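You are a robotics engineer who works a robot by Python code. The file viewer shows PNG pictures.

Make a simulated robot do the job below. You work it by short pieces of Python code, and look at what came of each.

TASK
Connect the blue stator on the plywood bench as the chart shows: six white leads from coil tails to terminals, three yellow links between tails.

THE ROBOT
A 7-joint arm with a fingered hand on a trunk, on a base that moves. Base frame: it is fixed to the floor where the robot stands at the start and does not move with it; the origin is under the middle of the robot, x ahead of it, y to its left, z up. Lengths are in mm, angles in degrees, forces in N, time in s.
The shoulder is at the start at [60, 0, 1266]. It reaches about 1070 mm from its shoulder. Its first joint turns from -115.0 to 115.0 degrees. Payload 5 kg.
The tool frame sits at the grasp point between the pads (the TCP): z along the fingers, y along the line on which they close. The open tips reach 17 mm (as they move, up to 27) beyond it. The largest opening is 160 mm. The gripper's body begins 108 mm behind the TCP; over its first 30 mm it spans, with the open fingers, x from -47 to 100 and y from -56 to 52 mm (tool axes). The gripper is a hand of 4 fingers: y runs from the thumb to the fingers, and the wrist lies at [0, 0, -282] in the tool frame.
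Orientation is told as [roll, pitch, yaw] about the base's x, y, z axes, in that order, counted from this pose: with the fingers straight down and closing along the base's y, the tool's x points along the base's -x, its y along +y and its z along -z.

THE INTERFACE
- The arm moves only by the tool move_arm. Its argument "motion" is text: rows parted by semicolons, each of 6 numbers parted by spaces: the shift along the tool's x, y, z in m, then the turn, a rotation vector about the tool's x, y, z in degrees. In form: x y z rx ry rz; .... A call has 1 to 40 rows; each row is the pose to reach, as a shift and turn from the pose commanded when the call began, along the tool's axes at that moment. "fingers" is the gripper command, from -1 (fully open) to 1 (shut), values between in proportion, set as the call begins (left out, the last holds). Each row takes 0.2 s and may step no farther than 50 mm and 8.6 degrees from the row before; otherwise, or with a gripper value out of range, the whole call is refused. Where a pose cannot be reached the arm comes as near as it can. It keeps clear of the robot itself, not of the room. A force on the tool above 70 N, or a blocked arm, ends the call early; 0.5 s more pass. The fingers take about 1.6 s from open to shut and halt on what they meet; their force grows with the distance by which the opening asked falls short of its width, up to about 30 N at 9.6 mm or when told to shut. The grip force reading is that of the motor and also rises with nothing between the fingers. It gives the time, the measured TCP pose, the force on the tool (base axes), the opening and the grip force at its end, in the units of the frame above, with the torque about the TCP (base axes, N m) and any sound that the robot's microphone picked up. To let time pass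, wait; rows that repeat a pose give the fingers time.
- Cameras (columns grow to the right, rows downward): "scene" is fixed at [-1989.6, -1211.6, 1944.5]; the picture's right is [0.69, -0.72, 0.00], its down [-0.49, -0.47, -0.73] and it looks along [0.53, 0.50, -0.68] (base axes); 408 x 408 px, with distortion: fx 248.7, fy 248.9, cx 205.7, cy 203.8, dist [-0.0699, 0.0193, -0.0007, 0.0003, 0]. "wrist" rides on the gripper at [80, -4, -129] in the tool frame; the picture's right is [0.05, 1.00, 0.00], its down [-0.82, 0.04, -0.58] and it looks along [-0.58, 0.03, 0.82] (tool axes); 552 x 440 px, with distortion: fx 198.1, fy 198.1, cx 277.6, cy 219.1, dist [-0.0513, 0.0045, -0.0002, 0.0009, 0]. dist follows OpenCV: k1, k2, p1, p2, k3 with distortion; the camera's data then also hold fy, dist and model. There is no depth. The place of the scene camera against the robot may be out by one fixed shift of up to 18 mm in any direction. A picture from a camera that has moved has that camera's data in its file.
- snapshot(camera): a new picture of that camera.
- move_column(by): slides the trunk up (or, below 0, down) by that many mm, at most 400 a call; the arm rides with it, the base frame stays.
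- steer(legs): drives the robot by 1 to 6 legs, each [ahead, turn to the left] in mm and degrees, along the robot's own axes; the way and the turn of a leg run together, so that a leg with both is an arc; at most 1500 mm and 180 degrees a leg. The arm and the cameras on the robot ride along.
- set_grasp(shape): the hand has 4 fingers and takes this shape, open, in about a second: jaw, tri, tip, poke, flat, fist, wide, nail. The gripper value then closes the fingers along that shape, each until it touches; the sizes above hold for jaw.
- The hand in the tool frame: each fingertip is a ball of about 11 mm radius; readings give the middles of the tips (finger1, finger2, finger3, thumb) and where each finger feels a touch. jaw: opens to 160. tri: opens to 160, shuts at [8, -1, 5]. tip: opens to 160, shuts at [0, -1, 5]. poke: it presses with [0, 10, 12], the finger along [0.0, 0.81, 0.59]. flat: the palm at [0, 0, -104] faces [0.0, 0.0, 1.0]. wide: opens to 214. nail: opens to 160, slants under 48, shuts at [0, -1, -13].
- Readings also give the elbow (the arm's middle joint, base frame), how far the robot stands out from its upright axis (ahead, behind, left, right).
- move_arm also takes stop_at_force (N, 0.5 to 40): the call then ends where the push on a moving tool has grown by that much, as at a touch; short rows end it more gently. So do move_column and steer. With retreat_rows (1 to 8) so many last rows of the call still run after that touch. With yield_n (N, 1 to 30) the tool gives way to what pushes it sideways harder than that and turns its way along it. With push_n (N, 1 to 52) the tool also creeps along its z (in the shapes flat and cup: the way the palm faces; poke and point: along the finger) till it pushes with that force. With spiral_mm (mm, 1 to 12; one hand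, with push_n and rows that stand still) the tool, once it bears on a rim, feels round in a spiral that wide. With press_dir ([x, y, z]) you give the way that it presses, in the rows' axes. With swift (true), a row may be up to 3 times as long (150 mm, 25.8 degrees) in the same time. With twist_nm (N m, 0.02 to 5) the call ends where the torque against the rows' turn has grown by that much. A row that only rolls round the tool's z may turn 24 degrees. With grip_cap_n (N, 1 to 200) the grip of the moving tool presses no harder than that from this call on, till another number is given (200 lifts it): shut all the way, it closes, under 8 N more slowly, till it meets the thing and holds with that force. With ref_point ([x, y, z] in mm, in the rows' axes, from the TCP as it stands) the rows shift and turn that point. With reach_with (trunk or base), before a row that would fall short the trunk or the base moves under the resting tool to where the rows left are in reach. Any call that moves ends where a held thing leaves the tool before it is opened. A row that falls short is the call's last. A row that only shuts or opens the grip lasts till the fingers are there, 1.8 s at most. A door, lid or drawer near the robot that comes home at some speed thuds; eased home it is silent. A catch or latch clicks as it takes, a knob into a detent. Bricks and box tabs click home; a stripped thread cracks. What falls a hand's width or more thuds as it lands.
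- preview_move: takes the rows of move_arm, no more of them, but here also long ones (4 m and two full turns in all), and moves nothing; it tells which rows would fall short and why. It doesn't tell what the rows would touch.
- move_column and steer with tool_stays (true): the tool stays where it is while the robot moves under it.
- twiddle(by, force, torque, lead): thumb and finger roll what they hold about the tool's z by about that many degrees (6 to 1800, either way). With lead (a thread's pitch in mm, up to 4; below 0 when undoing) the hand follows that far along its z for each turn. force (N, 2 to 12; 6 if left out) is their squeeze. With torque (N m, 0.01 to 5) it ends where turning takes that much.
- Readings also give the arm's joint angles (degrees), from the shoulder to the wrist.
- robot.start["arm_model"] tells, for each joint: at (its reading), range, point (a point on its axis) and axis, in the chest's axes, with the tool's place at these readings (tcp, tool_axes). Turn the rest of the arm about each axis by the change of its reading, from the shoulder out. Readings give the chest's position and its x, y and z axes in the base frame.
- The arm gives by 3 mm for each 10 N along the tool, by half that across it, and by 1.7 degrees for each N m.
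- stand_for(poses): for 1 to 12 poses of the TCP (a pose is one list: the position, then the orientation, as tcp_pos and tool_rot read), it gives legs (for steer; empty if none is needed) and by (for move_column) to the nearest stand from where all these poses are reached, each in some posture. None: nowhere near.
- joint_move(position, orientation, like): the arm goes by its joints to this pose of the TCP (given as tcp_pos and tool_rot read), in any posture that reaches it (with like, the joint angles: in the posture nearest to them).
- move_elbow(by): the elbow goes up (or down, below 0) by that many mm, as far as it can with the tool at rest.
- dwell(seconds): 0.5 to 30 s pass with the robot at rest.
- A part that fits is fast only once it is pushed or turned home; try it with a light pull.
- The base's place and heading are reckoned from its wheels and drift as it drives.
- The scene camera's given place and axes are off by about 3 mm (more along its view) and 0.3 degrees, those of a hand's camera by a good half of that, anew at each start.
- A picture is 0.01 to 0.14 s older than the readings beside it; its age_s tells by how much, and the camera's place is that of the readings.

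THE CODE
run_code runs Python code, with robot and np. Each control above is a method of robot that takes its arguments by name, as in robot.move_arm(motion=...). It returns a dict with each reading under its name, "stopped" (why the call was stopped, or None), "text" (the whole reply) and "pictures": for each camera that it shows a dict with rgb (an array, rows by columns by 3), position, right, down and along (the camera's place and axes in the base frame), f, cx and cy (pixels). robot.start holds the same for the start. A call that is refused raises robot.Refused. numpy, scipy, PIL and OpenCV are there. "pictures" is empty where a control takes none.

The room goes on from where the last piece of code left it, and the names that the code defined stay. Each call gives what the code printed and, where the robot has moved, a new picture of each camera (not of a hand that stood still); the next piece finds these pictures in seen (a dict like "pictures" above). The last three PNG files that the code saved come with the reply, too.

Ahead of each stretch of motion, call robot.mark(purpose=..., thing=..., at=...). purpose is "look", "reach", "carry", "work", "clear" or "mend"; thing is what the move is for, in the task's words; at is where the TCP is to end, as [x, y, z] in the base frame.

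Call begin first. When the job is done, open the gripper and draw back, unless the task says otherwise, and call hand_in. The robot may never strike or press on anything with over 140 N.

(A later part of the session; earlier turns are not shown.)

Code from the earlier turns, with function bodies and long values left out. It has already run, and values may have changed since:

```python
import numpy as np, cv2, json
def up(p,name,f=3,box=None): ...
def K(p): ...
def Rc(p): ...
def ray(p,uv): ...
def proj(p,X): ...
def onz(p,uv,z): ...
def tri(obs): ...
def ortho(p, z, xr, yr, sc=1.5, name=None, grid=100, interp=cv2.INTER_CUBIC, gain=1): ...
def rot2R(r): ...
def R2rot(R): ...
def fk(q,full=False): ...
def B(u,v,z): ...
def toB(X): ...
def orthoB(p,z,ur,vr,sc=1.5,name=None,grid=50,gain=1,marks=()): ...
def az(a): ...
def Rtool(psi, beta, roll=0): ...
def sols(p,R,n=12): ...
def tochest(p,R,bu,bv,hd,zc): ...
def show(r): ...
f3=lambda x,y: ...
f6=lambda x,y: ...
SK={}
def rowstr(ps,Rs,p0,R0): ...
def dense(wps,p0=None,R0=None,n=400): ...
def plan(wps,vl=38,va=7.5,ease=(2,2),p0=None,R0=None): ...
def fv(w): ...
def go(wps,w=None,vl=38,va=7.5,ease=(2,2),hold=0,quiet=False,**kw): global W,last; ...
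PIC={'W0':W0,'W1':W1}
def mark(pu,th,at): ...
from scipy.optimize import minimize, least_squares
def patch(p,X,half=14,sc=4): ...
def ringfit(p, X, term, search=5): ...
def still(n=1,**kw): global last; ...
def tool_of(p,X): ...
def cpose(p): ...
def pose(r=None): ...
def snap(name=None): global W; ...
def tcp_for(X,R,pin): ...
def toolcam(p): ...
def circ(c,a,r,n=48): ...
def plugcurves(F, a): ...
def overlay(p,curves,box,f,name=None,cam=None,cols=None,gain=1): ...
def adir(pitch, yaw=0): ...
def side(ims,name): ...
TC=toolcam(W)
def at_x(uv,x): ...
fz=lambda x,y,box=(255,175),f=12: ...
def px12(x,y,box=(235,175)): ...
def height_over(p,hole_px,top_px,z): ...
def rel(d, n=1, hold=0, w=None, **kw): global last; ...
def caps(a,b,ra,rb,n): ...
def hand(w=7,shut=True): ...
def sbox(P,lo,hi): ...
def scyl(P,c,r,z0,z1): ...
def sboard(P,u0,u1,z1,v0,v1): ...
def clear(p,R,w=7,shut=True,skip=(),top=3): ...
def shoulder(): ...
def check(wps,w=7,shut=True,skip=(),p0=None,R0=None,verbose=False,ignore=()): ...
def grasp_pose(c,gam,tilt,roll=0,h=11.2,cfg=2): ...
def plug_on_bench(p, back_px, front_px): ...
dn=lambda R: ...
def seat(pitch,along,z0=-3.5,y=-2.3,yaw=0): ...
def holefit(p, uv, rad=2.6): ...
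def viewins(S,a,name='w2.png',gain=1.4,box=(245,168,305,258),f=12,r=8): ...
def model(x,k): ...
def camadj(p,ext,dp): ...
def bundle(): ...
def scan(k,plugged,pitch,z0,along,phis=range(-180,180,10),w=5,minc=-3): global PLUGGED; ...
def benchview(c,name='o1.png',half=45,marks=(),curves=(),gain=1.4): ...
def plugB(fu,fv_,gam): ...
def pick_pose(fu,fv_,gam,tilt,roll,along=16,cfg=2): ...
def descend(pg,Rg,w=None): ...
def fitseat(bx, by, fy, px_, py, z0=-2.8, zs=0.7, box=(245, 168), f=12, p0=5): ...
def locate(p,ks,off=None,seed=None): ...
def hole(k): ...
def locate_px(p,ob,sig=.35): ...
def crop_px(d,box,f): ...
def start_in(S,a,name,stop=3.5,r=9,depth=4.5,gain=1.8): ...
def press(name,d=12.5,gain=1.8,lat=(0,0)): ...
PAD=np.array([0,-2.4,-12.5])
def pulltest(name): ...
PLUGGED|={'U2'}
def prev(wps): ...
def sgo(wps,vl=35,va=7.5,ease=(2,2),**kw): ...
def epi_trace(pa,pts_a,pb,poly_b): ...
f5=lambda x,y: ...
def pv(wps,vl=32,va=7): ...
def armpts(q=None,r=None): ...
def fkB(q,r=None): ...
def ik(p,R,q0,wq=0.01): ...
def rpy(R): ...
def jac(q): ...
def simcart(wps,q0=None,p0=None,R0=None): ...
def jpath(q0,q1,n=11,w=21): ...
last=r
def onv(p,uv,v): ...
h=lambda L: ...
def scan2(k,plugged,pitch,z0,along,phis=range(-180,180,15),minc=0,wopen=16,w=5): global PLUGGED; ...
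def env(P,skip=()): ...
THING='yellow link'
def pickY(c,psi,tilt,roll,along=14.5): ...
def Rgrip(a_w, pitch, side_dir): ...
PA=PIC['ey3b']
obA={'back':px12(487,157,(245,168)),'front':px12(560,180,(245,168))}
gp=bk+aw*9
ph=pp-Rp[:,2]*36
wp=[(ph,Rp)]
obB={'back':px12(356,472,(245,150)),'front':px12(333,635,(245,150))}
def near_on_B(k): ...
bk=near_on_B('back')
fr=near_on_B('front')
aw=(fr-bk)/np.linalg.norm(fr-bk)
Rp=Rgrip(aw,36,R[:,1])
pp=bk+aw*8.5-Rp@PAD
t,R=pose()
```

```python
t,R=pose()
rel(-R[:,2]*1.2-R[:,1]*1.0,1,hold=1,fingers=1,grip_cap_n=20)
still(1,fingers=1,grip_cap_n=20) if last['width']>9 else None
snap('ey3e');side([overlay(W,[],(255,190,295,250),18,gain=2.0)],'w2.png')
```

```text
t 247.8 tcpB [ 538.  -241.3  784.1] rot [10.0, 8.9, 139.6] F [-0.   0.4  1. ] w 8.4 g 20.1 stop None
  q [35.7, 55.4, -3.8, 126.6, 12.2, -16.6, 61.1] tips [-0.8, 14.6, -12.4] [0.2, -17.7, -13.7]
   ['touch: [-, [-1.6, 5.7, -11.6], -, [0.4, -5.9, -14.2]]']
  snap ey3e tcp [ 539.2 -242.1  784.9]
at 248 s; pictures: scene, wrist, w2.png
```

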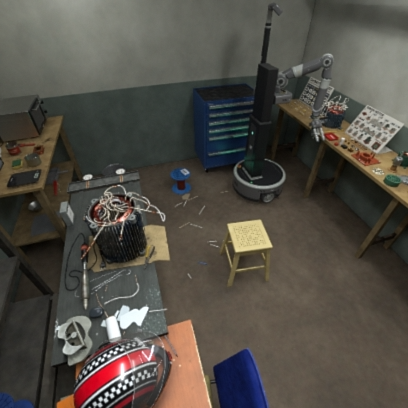

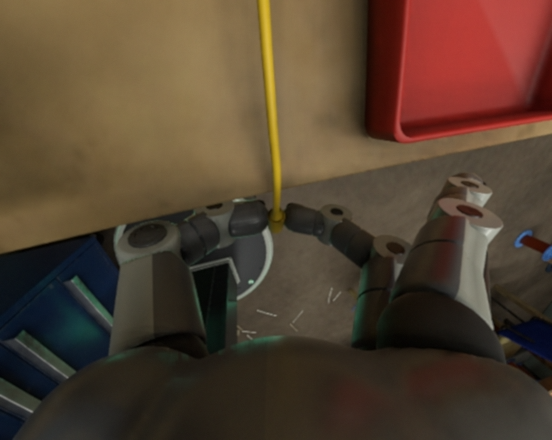

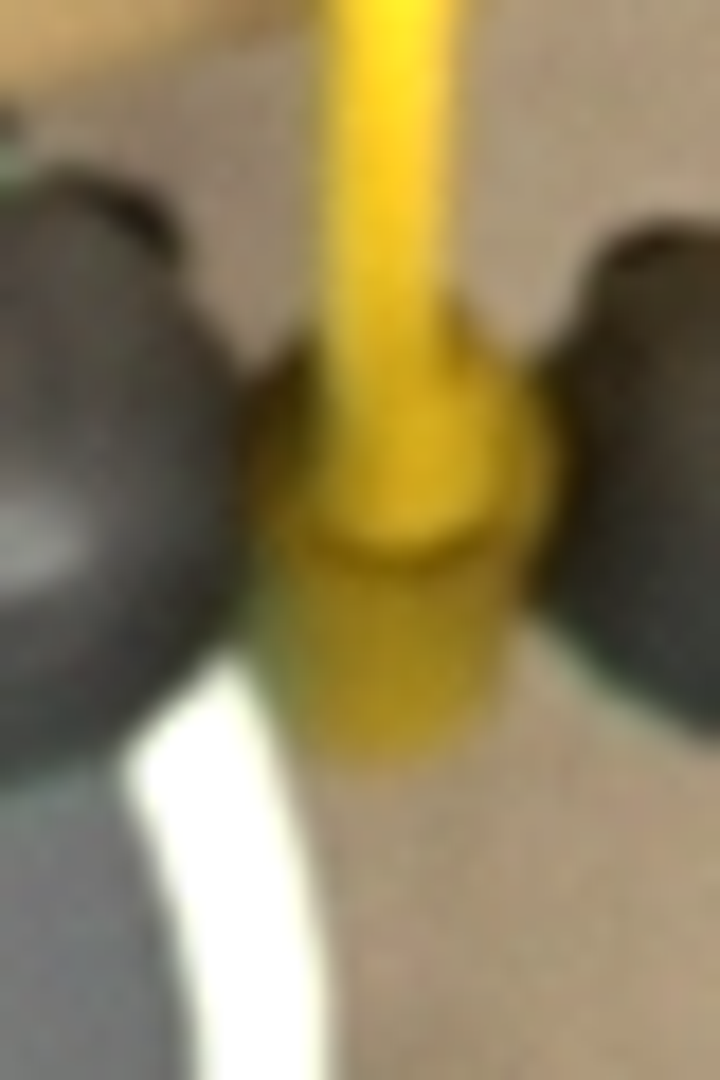

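```python
F,a=seat(36,18,-12.5,-1.0);PIN=F+10*a
R10=Rtool(-48,54);ph=tcp_for(SK['10']+[0,0,80],R10,PIN)
wp=[(B(535,-250,880),Rtool(-14,12,6)),(B(610,-275,1040),Rtool(-28,30)),(B(720,-250,1150),Rtool(-42,48)),(ph,R10)]
check(wp,8);print(pv(wp),toB(ph));Q,em=simcart(wp);print(Q[::8].round(0),Q[-1].round(0),em)
mark('carry',THING,ph)
sgo(wp,vl=28,va=6,ease=(2,2))
snap('cy3');up(W,'w1.png',2);side([overlay(W,[],(255,190,295,250),18,gain=1.5)],'w2.png')
```

```text
n 38 wrist dist 361 437 min at 11 [(9.5, 'thumb', 'bench', 0), (26.4, 'f1', 'tray', 0), (30.0, 'palm', 'box', 0), (35.4, 'palm', 'board', 0), (63.5, 'thumb', 'plug9', 37)]
(20, 'every row is in reach') [ 807.29865467 -168.05778937 1127.85606057]
[[ 37.  53.  -3. 128.  11. -16.  61.]
 [ 48.  38.   3. 134.   4.  -7.  59.]
 [ 61.  26.  16. 137.   4.  -4.  63.]
 [ 66.  18.  25. 136.   9.  -5.  70.]
 [ 32.  10.  -0. 135.  36. -10.  63.]
 [ 12.  16.  -5. 129.  69. -28.  58.]] [  4.  24.  -3. 124.  81. -40.  62.] 0.15135069630039655
t 253.6 tcpB [ 805.5 -168.9 1129.7] rot [-0.1, 54.1, 102.4] F [0.4 0.1 0. ] w 7.5 g 20.4 stop None
  q [9.8, 23.6, 3.7, 124.0, 81.7, -42.6, 61.6] tips [-0.3, 12.4, -13.2] [-0.8, -16.2, -15.0]
  rows 23 err [-1.8 -0.8  1.8] [-0.08 -0.08 -0.02]
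   ['touch: [-, [-2.0, 5.2, -13.5], -, [-0.2, -7.4, -14.9]]', "joints allow a turn about the tool's z of: [110.0, -230.0]"]
  snap cy3 tcp [ 806.2 -167.9 1128.8]
at 254 s; pictures: scene, wrist, w1.png, w2.png
```

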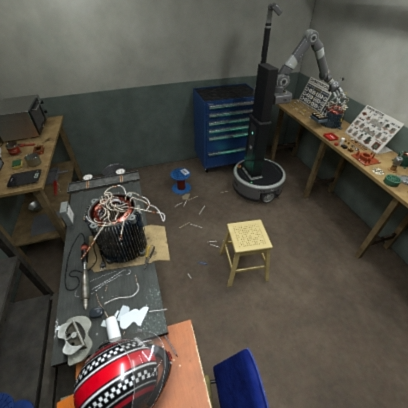

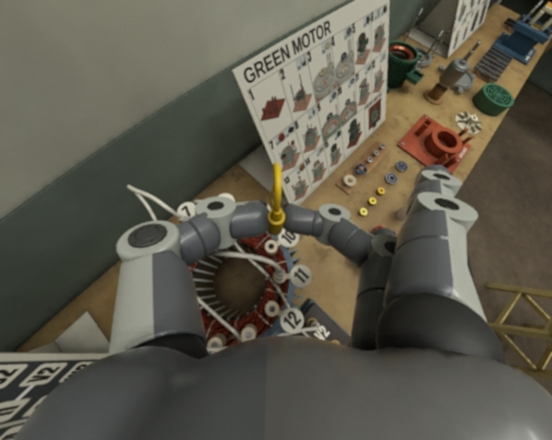

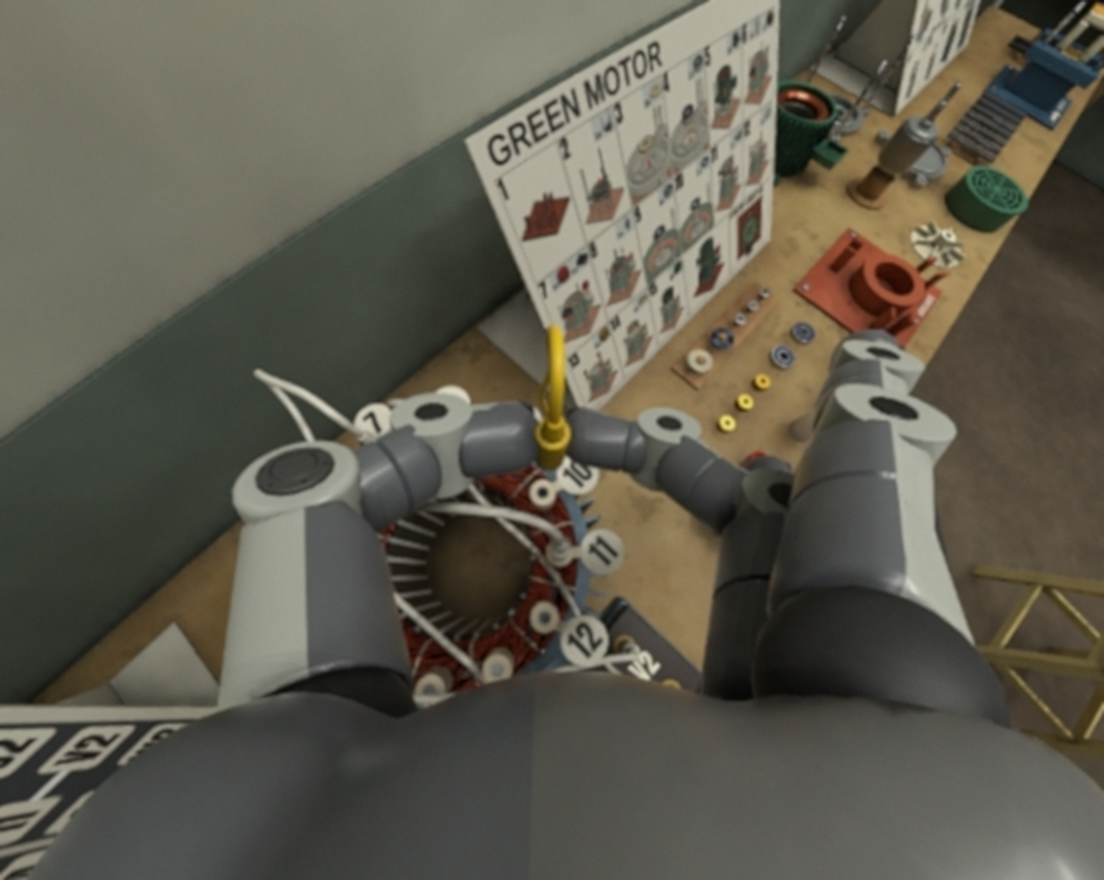

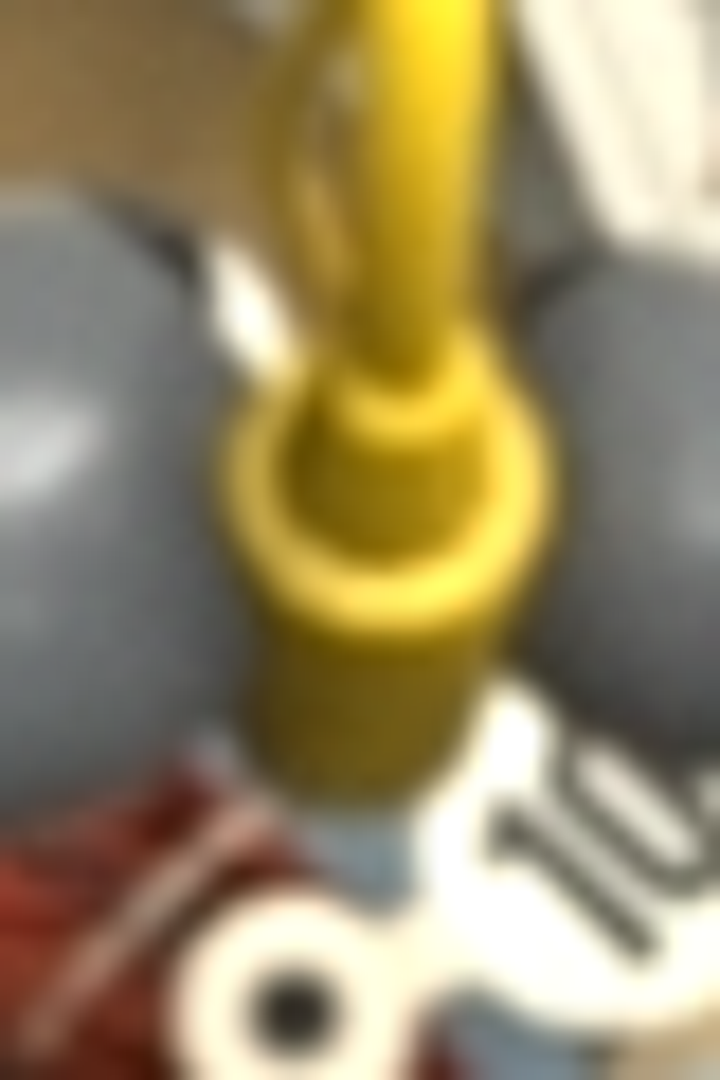

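```python
def fit2(obs,box,f,p0=36,al0=17,z0=-13.5,y0=-1.1,sal=3,name='w2.png',gain=1.5):
    # obs: back=(col,near rim row), front=(col,near rim row), boot=(col,row of centre)
    g=lambda X:(proj(TC,X)-np.array(box[:2])+.5)*f
    def res(x):
        F_,a_=seat(*x);cv=plugcurves(F_,a_);r=[]
        if 'back' in obs: r+=[(g(F_-a_*26)[0]-obs['back'][0])/(.3*f),(g(cv[1])[:,1].max()-obs['back'][1])/(.35*f)]
        if 'front' in obs: r+=[(g(F_)[0]-obs['front'][0])/(.5*f),(g(cv[0])[:,1].max()-obs['front'][1])/(.4*f)]
        if 'boot' in obs: r+=list((g(F_-a_*36)-obs['boot'])/(.6*f))
        return np.r_[r,(x[0]-p0)/20,(x[1]-al0)/sal,(x[2]-z0)/1.2,(x[3]-y0)/1.5,x[4]/6]
    o=least_squares(res,[p0,al0,z0,y0,0]);print('seat',o.x.round(1),'res',o.fun.round(1))
    F_,a_=seat(*o.x)
    if name: side([overlay(W,plugcurves(F_,a_),box,f,cam=TC,gain=gain),overlay(W,[],box,f,gain=gain)],name)
    return F_,a_,F_+10*a_
BX=(255,190,295,250)
F,a,PIN=fit2({'back':(390,630),'front':(362,808),'boot':(405,385)},BX,18)
t,R=pose();print('axis',toB(R@a).round(3))
LOC,ob=locate(W,['10','12'],seed={'10':(255+296/18-.5,190+1012/18-.5),'12':(272,308.5)});S=hole('10');print(toB(S),ob)
```

```text
seat [ 35.6  19.6 -14.4  -1.3  -0.7] res [ 0.1 -0.2  0.  -0.1 -0.1  0.  -0.   0.9 -0.7 -0.2 -0.1]
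axis [ 0.009  0.01  -1.   ]
shift [1.4 0.9 0.7] [ 0.   -0.03  0.06] res {'10': [0.3, 0.1], '12': [-0.2, -0.0]}
[ 803.15769317 -158.66181266 1027.92055906] {'10': array([270.85353473, 245.84732655]), '12': array([272.11622658, 308.70103842])}
at 254 s; pictures: w2.png
```

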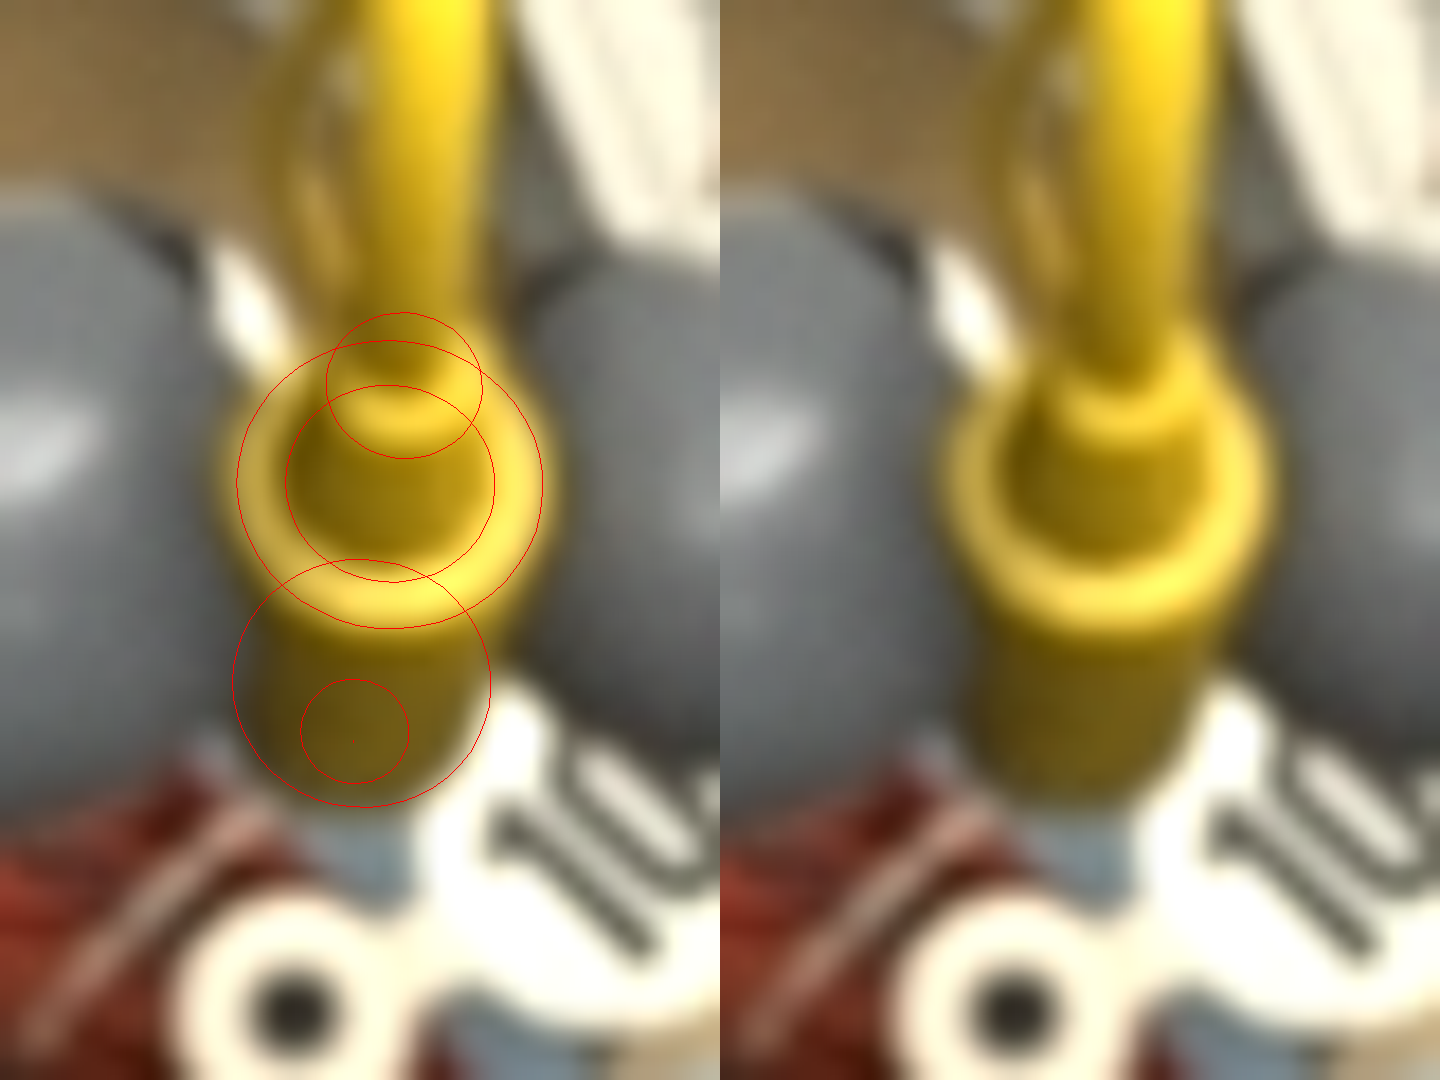

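```python
t,R=pose();ph=tcp_for(S+[0,0,13],R,PIN)
check([(ph,R)],8);print(pv([(ph-[0,0,24],R)]))
mark('carry',THING,ph)
sgo([(ph,R)],vl=12,ease=(1,1),stop_at_force=5)
snap('h10');up(W,'w1.png',2)
side([viewins(S,a,None,r=8,gain=1.5,box=BX,f=18),overlay(W,[],BX,18,gain=1.5)],'w2.png')
```

```text
n 5 wrist dist 435 439 min at 0 [(10.8, 'thumb', 'plug9', 4), (22.0, 'f2', 'plug11', 4), (31.1, 'f2', 'tails', 4), (37.2, 'f2', 'tags', 4), (45.5, 'thumb', 'plug7', 4)]
(5, 'every row is in reach')
t 257.2 tcpB [ 808.1 -168.3 1061.4] rot [-0.1, 54.1, 102.4] F [ 1.   0.5 -0.8] w 7.5 g 20.2 stop None
  q [9.6, 32.6, 3.5, 123.6, 72.8, -47.0, 75.2] tips [-0.3, 12.4, -13.2] [-0.8, -16.2, -15.0]
  rows 7 err [-1.6  0.3 -0.8] [0.17 0.01 0.17]
   ['touch: [-, [-1.1, 5.7, -13.6], -, [0.3, -6.7, -15.1]]', "joints allow a turn about the tool's z of: [100.0, -360.0]"]
  snap h10 tcp [ 807.  -167.7 1062.6]
hole-pin (bench) [  2.7  -0.9 -13.5] tool [-9.5 -1.4  9.9] axis tilt [ 0.01  0.01 -1.  ]
at 257 s; pictures: scene, wrist, w1.png, w2.png
```

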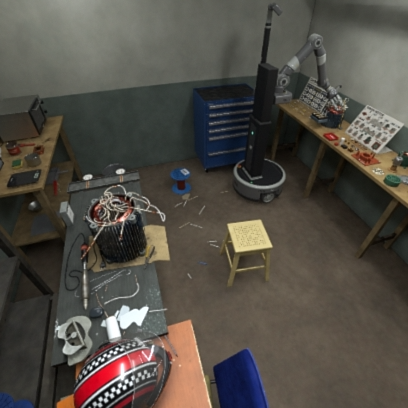

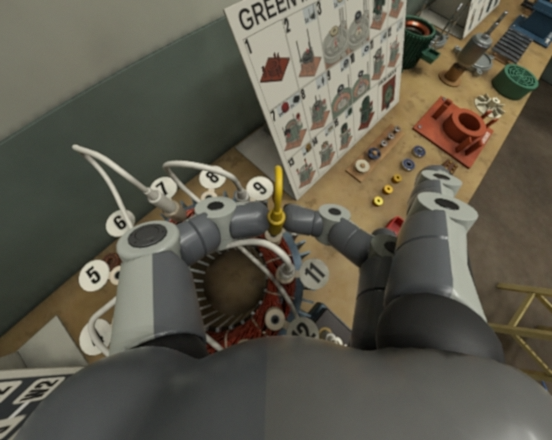

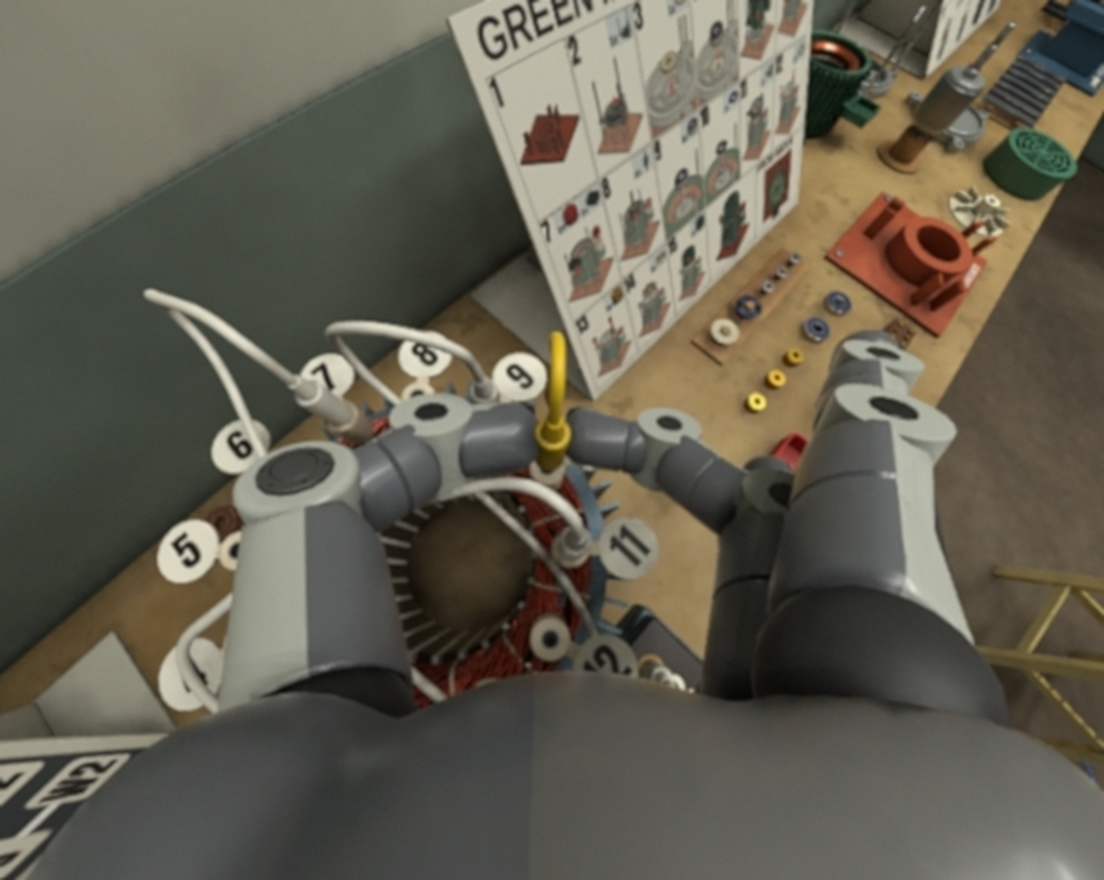

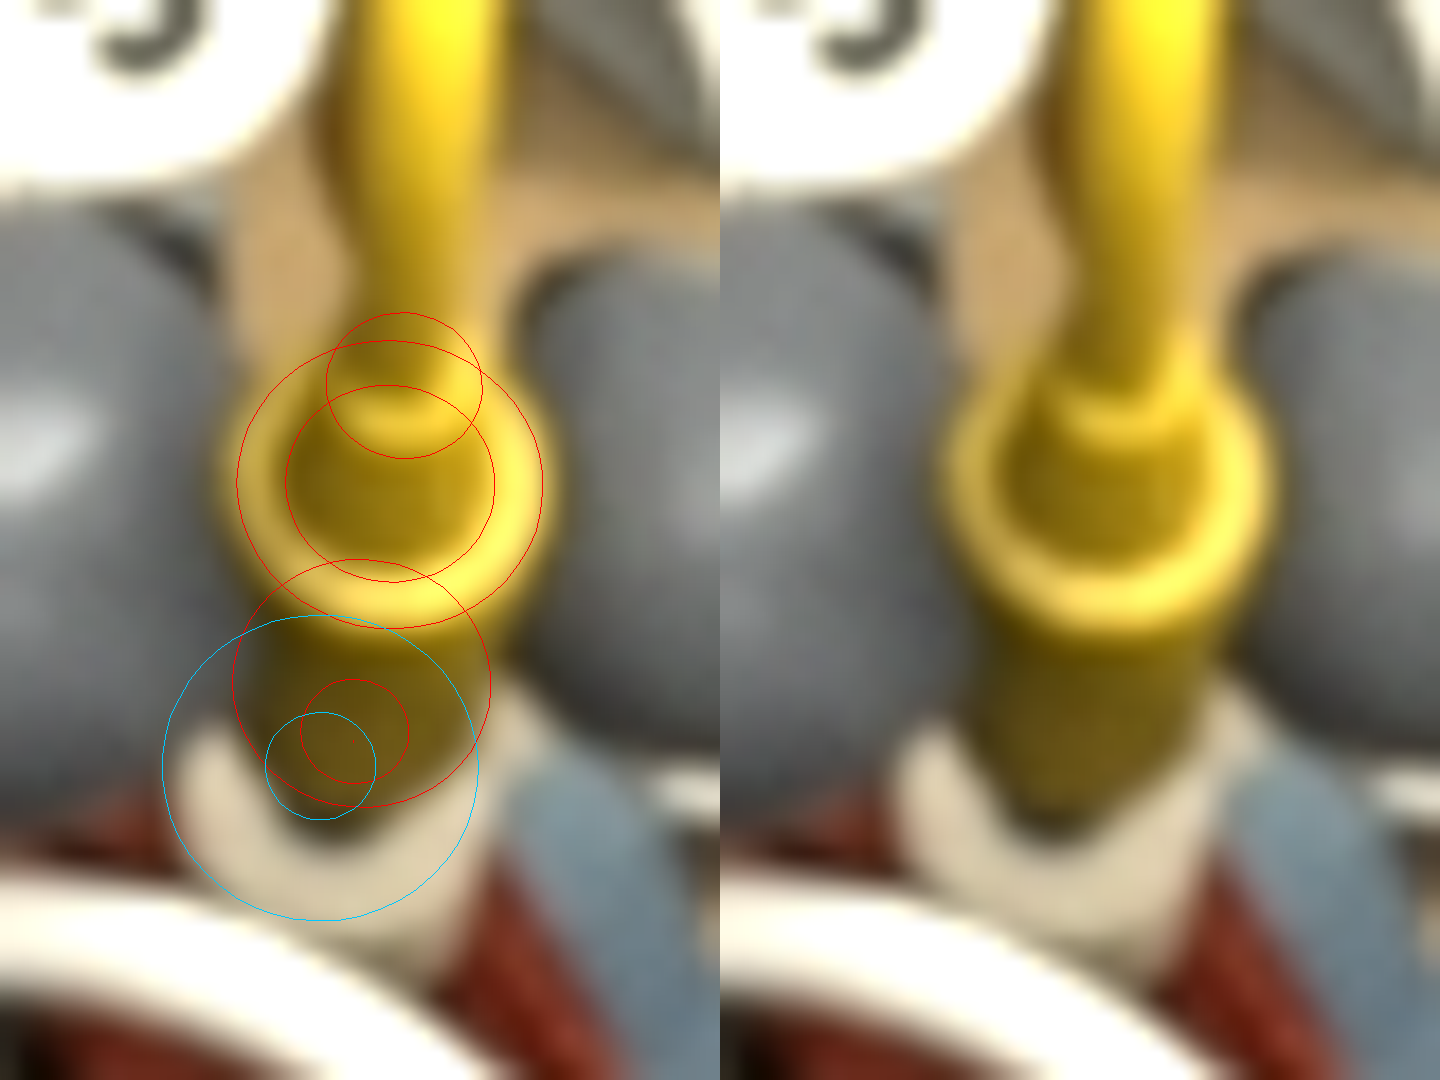

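```python
cp=lambda x,y,box=BX,f=18:np.array((box[0]+x/f-.5,box[1]+y/f-.5))
ob={'10':cp(329,785),'12':np.array(holefit(W,np.array([275,319.]),4))}
LOC=locate_px(W,ob);S=hole('10')
t,R=pose();print(toB(S),toB(S-t-R@PIN).round(1))
mark('work',THING,tcp_for(S+[0,0,-10],R,PIN))
go([(tcp_for(S+[0,0,4],R,PIN),R),(tcp_for(S+[0,0,-5],R,PIN),R)],vl=3,ease=(0,0),stop_at_force=5)
snap('i10');side([viewins(S,a,None,r=8,gain=1.5,box=BX,f=18),overlay(W,[],BX,18,gain=1.5)],'w2.png')
```

```text
shift [0.3 1.4 1.4] [ 0.02 -0.01  0.08] res {'10': [0.5, 0.1], '12': [-0.3, -0.1]}
[ 802.04186122 -158.10985274 1028.58101032] [  1.6  -0.3 -12.8]
t 259.2 tcpB [ 811.7 -169.1 1045.1] rot [-0.1, 54.1, 102.4] F [0.3 0.2 0.4] w 7.5 g 19.9 stop None
  q [9.6, 35.1, 3.5, 122.9, 71.2, -48.2, 78.0] tips [-0.3, 12.4, -13.2] [-0.8, -16.2, -15.0]
  rows 6 err [ 3.1 -1.1  0.3] [0.17 0.08 0.06]
   ['touch: [-, [-0.8, 4.9, -14.6], -, [0.0, -7.2, -15.1]]', "joints allow a turn about the tool's z of: [100.0, -360.0]"]
  snap i10 tcp [ 810.6 -167.5 1045.4]
hole-pin (bench) [-2.  -0.5  4.5] tool [ 3.1  1.9 -3.4] axis tilt [ 0.01  0.01 -1.  ]
at 259 s; pictures: scene, wrist, w2.png
```

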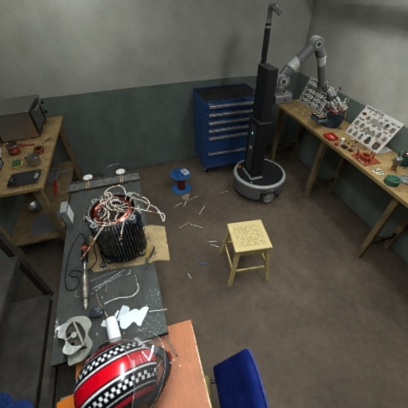

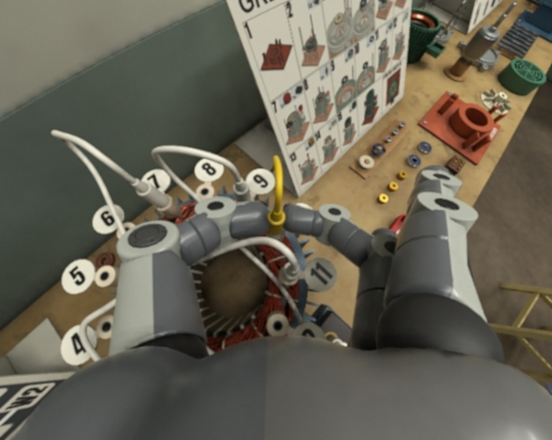

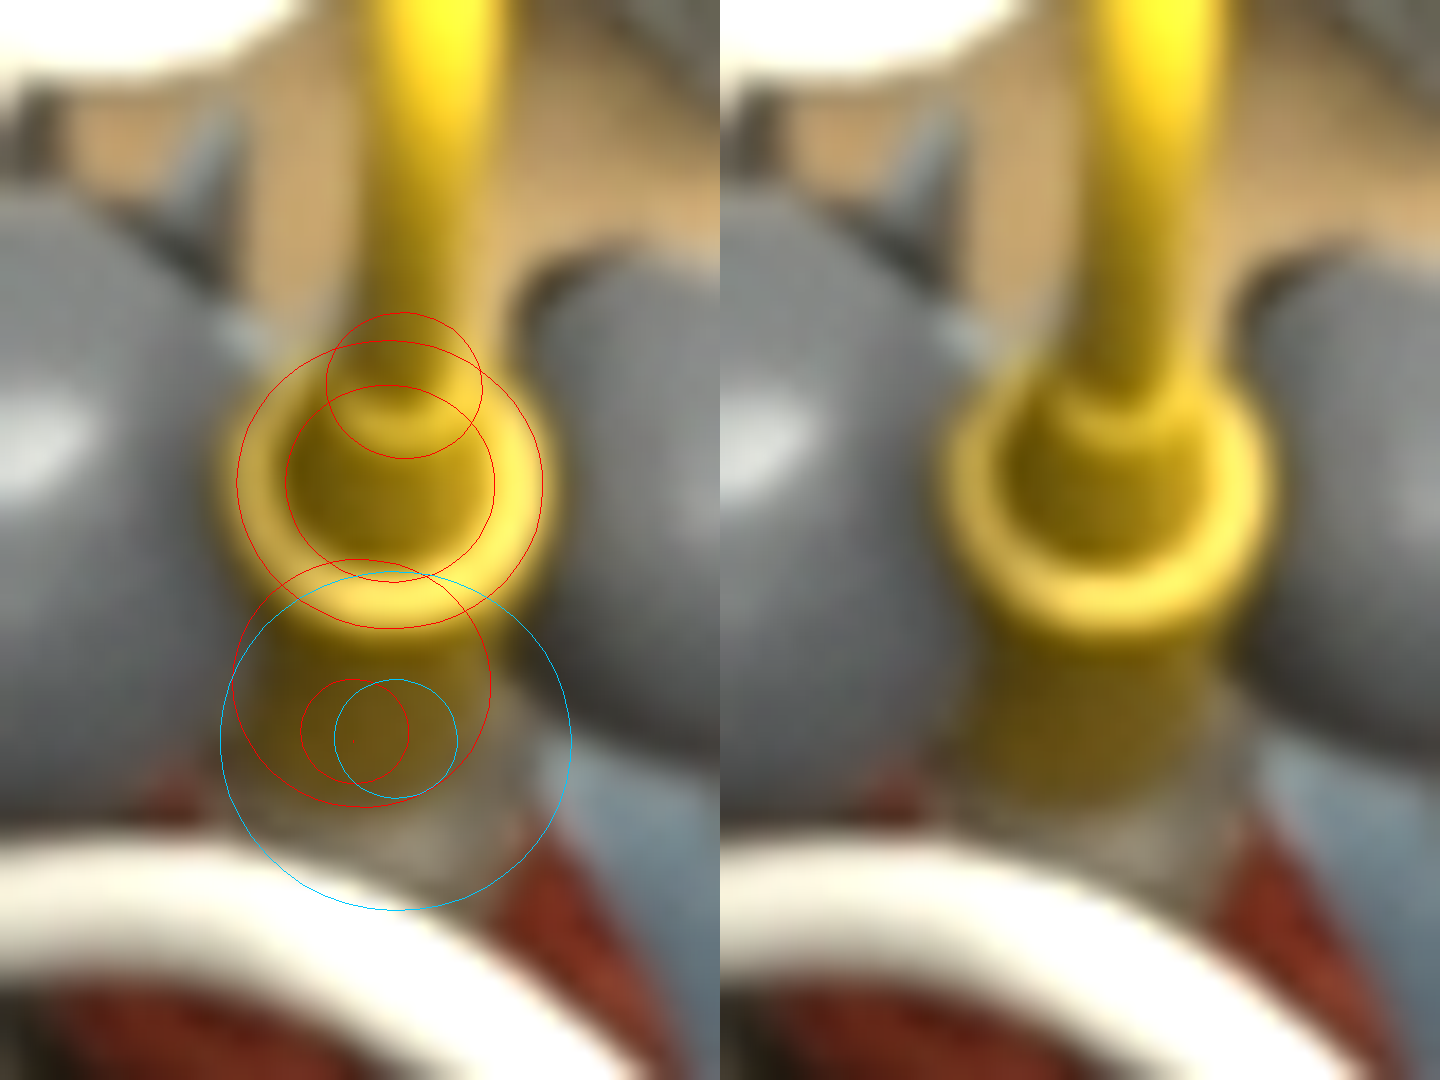

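```python
r=rel(B(0,0,-13.5),8,hold=2,stop_at_force=14,fingers=1,grip_cap_n=25)
snap('p10');side([overlay(W,[],BX,18,gain=1.8),overlay(W,[],(200,150,350,375),4,gain=1.3)],'w2.png')
```

```text
t 261.3 tcpB [ 810.8 -169.5 1035.2] rot [-0.1, 54.4, 102.4] F [ 0.1 -2.5  8.2] w 6.6 g 25.7 stop None
  q [9.6, 36.6, 3.4, 122.6, 70.0, -49.0, 79.8] tips [-0.3, 12.4, -13.2] [-0.8, -16.2, -15.0]
   ['mean force: [-0.78, -1.92, 8.11]', 'touch: [-, [-1.4, 4.9, -13.5], -, [0.5, -6.3, -14.4]]', 'heard: snap']
  snap p10 tcp [ 809.9 -169.2 1035. ]
at 261 s; pictures: scene, wrist, w2.png
```

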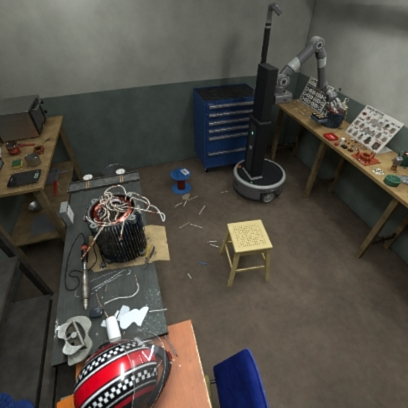

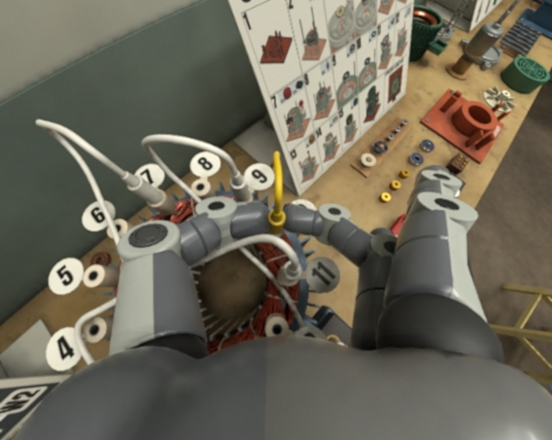

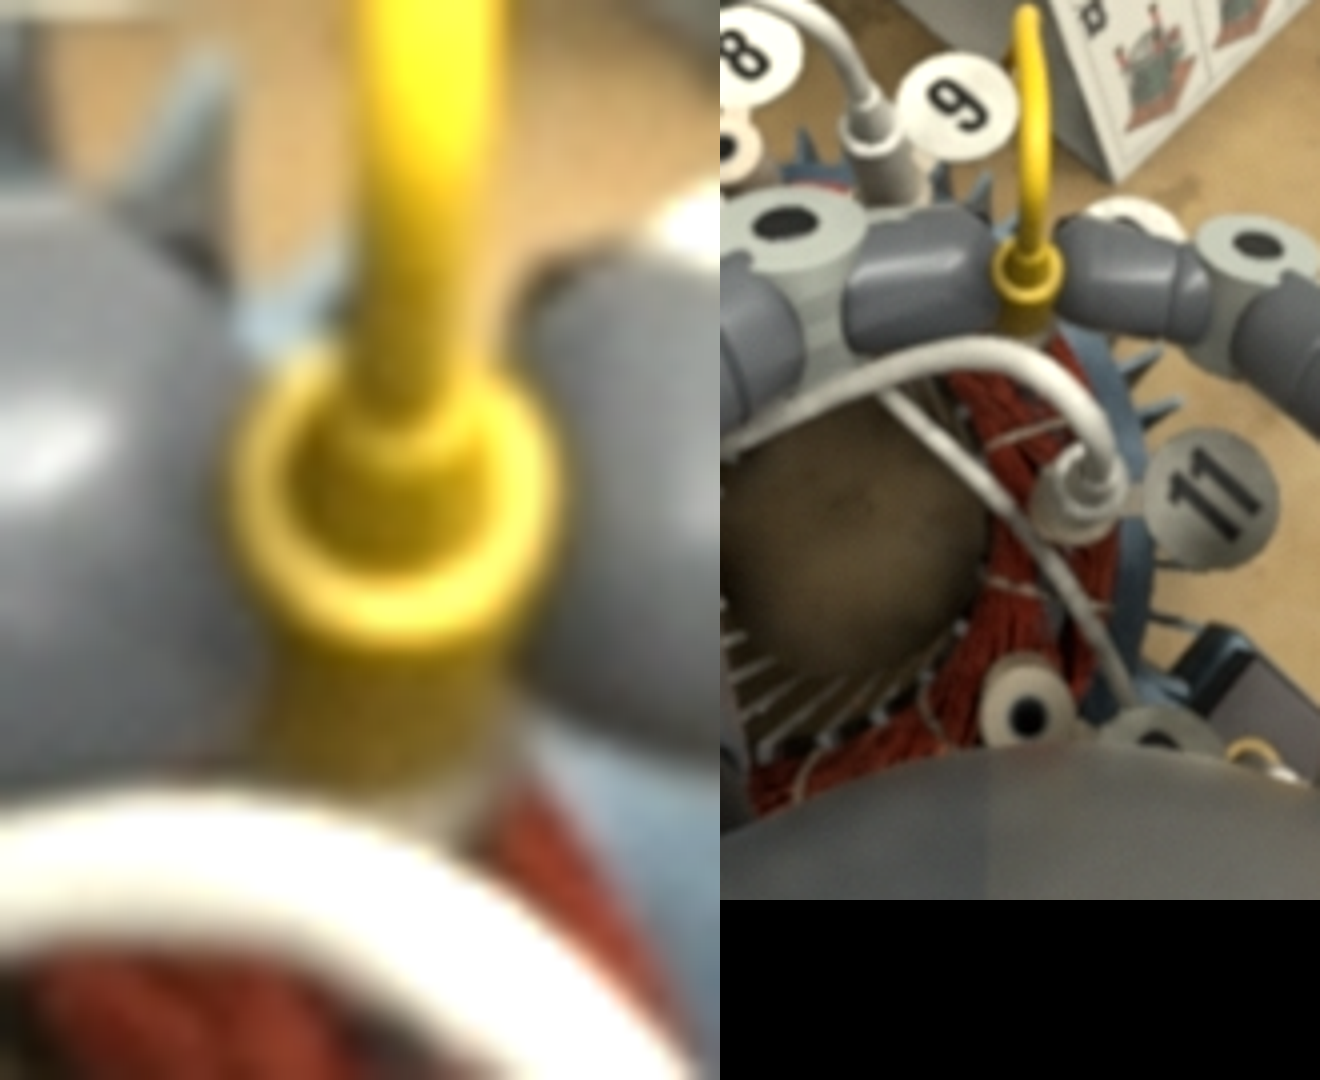

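```python
r=rel(B(0,0,4.6),2,hold=2)
snap('q10')
if 'pop' not in r['text']:
    PLUGGED.add('10')
    t,R=pose();pe=t+[0,0,105]-az(-48)*12
    mark('clear',THING,pe)
    rel(B(0,0,0.0),1,hold=0,w=19)
    wp=[(t+[0,0,30]-az(-48)*3,R),(pe,Rtool(-40,48))]
    check(wp,19,False);print(pv(wp));sgo(wp,vl=18,va=5,ease=(1,1))
    snap('r10');up(W,'w1.png',2)
```

```text
t 262.2 tcpB [ 810.5 -171.4 1037. ] rot [0.1, 54.2, 102.4] F [-0.7 -2.9 -0.7] w 5.7 g 25.0 stop None
  q [9.6, 36.3, 3.4, 122.7, 70.3, -48.8, 79.4] tips [0.2, 11.8, -11.8] [-0.8, -16.2, -15.0]
   ['mean force: [-1.83, -1.24, -0.82]', 'touch: [-, [-0.7, 6.8, -13.9], -, [-0.2, -5.9, -14.4]]']
  snap q10 tcp [ 808.8 -168.2 1036.5]
t 263.5 tcpB [ 811.3 -168.3 1036.6] rot [-0.1, 54.3, 102.3] F [ 0.5  0.2 -0.9] w 19.4 g 0.0 stop None
  q [9.5, 36.3, 3.4, 122.7, 70.4, -48.8, 79.4] tips [0.7, 20.0, -12.1] [-0.4, -22.3, -13.1]
   ['mean force: [-0.81, -0.46, -0.39]']
n 8 wrist dist 426 439 min at 5 [(0.8, 'f2', 'plug10', 0), (8.8, 'thumb', 'plug9', 0), (19.7, 'f2', 'tails', 0), (20.1, 'f2', 'plug11', 0), (24.6, 'f2', 'tags', 0)]
(6, 'every row is in reach')
t 265.3 tcpB [ 801.3 -162.5 1143.4] rot [-0.3, 47.9, 110.2] F [ 0.1 -0.   0.7] w 19.2 g 0.0 stop None
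  q [13.3, 18.2, 3.0, 124.7, 80.7, -27.4, 45.4] tips [0.7, 20.0, -12.1] [-0.4, -22.3, -13.1]
  rows 7 err [ 0.5 -3.2  1.9] [ 0.16 -0.15 -0.08]
   ["joints allow a turn about the tool's z of: [130.0, -220.0]"]
  snap r10 tcp [ 801.9 -161.6 1142.9]
at 265 s; pictures: scene, wrist, w1.png
```

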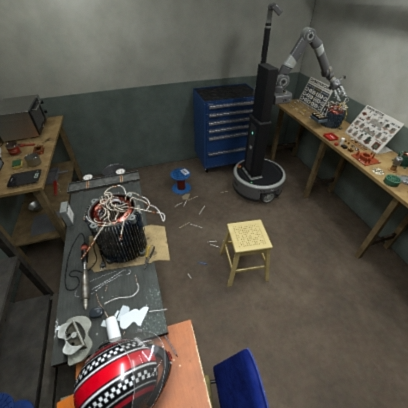

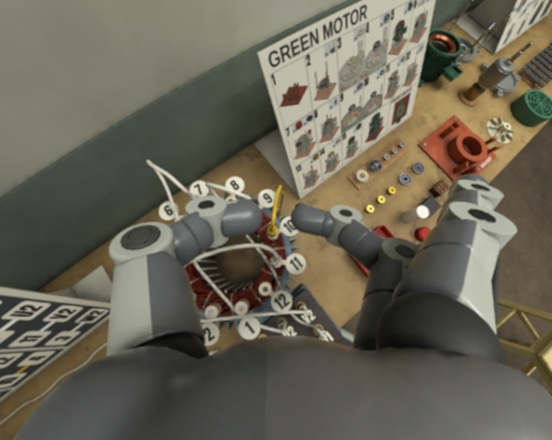

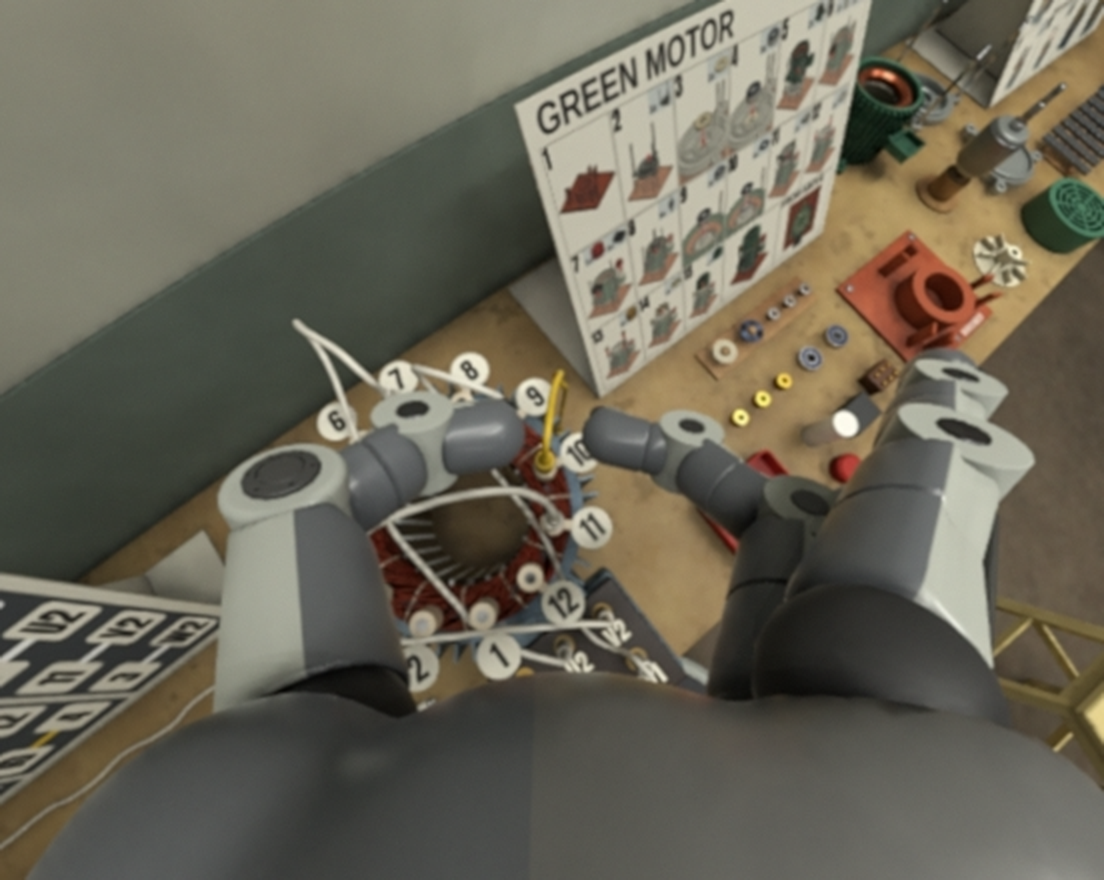

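```python
wp=[(B(765,-245,1120),Rtool(5,42)),(B(755,-290,1010),Rtool(52,42)),(B(770,-275,940),Rtool(64,42))]
check(wp,19,False);print(pv(wp));Q,em=simcart(wp);print(Q[::8].round(0),Q[-1].round(0),em)
mark('reach',THING,B(835,-205,880))
sgo(wp,vl=30,va=7,ease=(1,2))
snap('v10');up(W,'w1.png',2)
```

```text
n 36 wrist dist 416 685 min at 4 [(11.8, 'f1', 'poster', 35), (72.6, 'thumb', 'plug11', 9), (73.3, 'thumb', 'plug10', 7), (80.6, 'thumb', 'stator', 35), (81.9, 'thumb', 'plug9', 0)]
(18, 'every row is in reach')
[[ 15.  18.   3. 125.  75. -24.  46.]
 [ 56.  19.  31. 127.  16.  -9.  66.]
 [ 88.  35.  58. 119. -10.   8.  51.]
 [ 94.  53.  65. 108. -24.  30.  26.]
 [ 91.  67.  64.  92. -34.  52.  -0.]
 [ 82.  78.  61.  75. -42.  71. -24.]] [ 77.  82.  60.  70. -44.  75. -30.] 0.08918614882526563
t 269.8 tcpB [ 768.  -274.5  938. ] rot [-0.5, 42.1, -145.6] F [ 0.2 -0.4  0.2] w 19.1 g 0.1 stop None
  q [77.5, 82.1, 60.2, 69.4, -45.3, 76.1, -29.8] tips [0.7, 20.0, -12.1] [-0.4, -22.3, -13.1]
  rows 18 err [-2.   0.5 -2. ] [0.36 0.13 0.23]
   ["joints allow a turn about the tool's z of: [290.0, -150.0]"]
  snap v10 tcp [ 768.4 -275.6  938. ]
at 270 s; pictures: scene, wrist, w1.png
```

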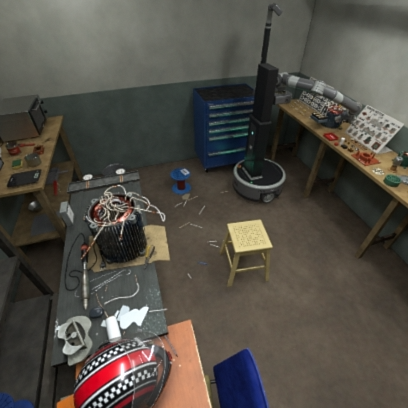

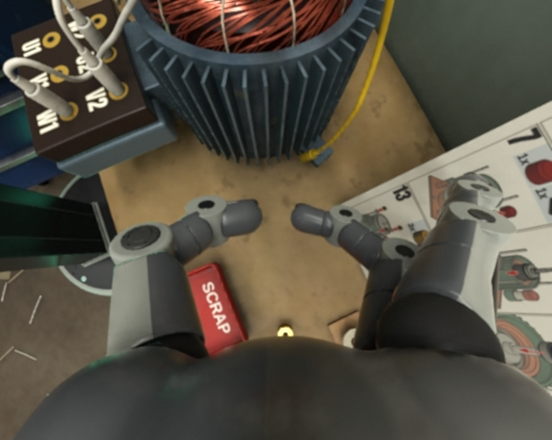

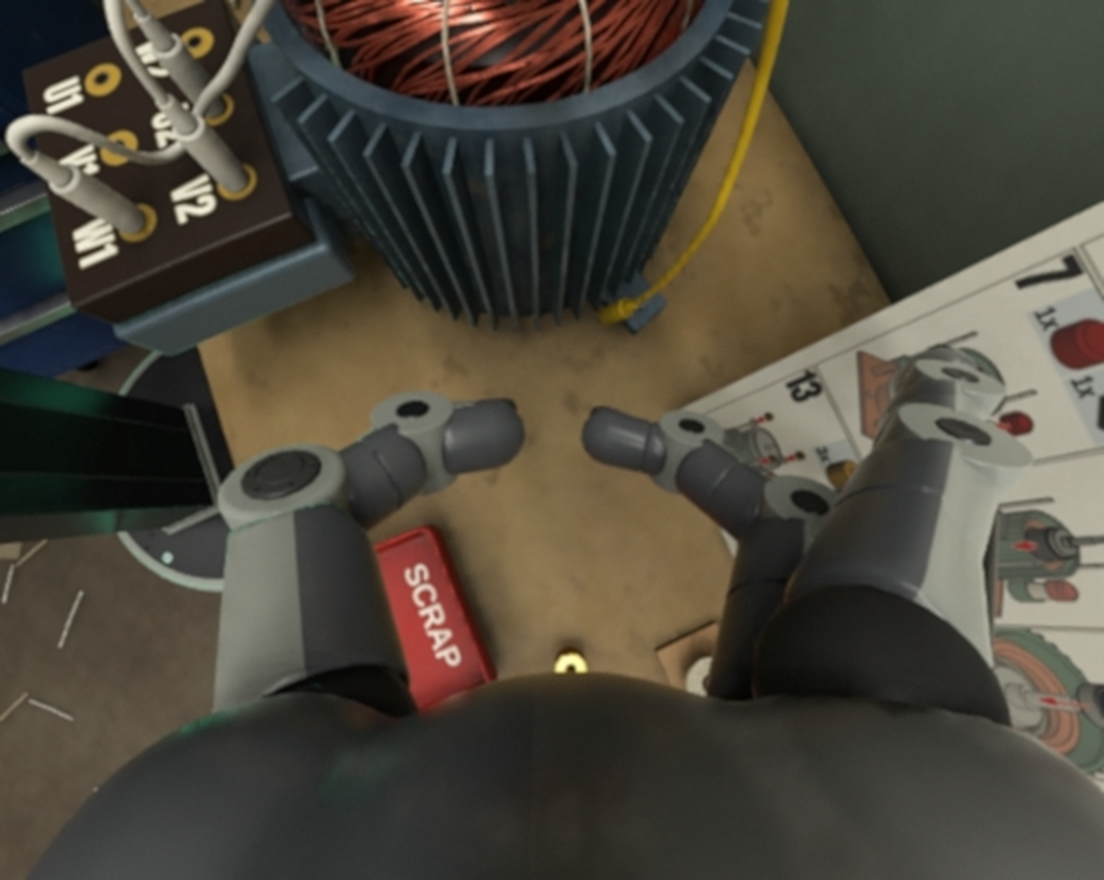

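```python
print(armpts().round(0))
up(W,'w1.png',12,(285,125,350,180));up(PIC['r10'],'w2.png',14,(255,175,305,245))
o=W['position']
for nm,uv in (('front',(304,157.5)),('back',(313,154)),('cord1',(335,136)),('cord2',(360,100)),('cord3',(381,40)),('cord4',(389,2))):
    d=ray(W,np.array(uv,float));print(nm,[(toB(o+d*(z-o[2])/d[2]).round(0).tolist()) for z in ((825,835,845,860,880) if nm in('front','back') else (860,880,910,950,980,1000))])
```

```text
[[ 221.   44. 1163.]
 [ 221.   44. 1263.]
 [ 247.  -68. 1279.]
 [ 343. -324. 1297.]
 [ 451. -388. 1257.]
 [ 687. -446. 1147.]
 [ 707. -403. 1095.]
 [ 768. -275.  938.]]
front [[842.0, -207.0, 825.0], [838.0, -211.0, 835.0], [835.0, -214.0, 845.0], [830.0, -219.0, 860.0], [823.0, -226.0, 880.0]]
back [[856.0, -207.0, 825.0], [852.0, -211.0, 835.0], [848.0, -214.0, 845.0], [842.0, -219.0, 860.0], [834.0, -226.0, 880.0]]
cord1 [[878.0, -208.0, 860.0], [867.0, -216.0, 880.0], [850.0, -228.0, 910.0], [828.0, -244.0, 950.0], [812.0, -256.0, 980.0], [801.0, -264.0, 1000.0]]
cord2 [[931.0, -175.0, 860.0], [915.0, -186.0, 880.0], [892.0, -202.0, 910.0], [860.0, -224.0, 950.0], [837.0, -240.0, 980.0], [821.0, -251.0, 1000.0]]
cord3 [[1004.0, -101.0, 860.0], [982.0, -119.0, 880.0], [949.0, -145.0, 910.0], [905.0, -179.0, 950.0], [872.0, -205.0, 980.0], [850.0, -223.0, 1000.0]]
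cord4 [[1051.0, -44.0, 860.0], [1025.0, -66.0, 880.0], [986.0, -100.0, 910.0], [933.0, -145.0, 950.0], [894.0, -178.0, 980.0], [867.0, -201.0, 1000.0]]
at 270 s; pictures: w1.png, w2.png
```

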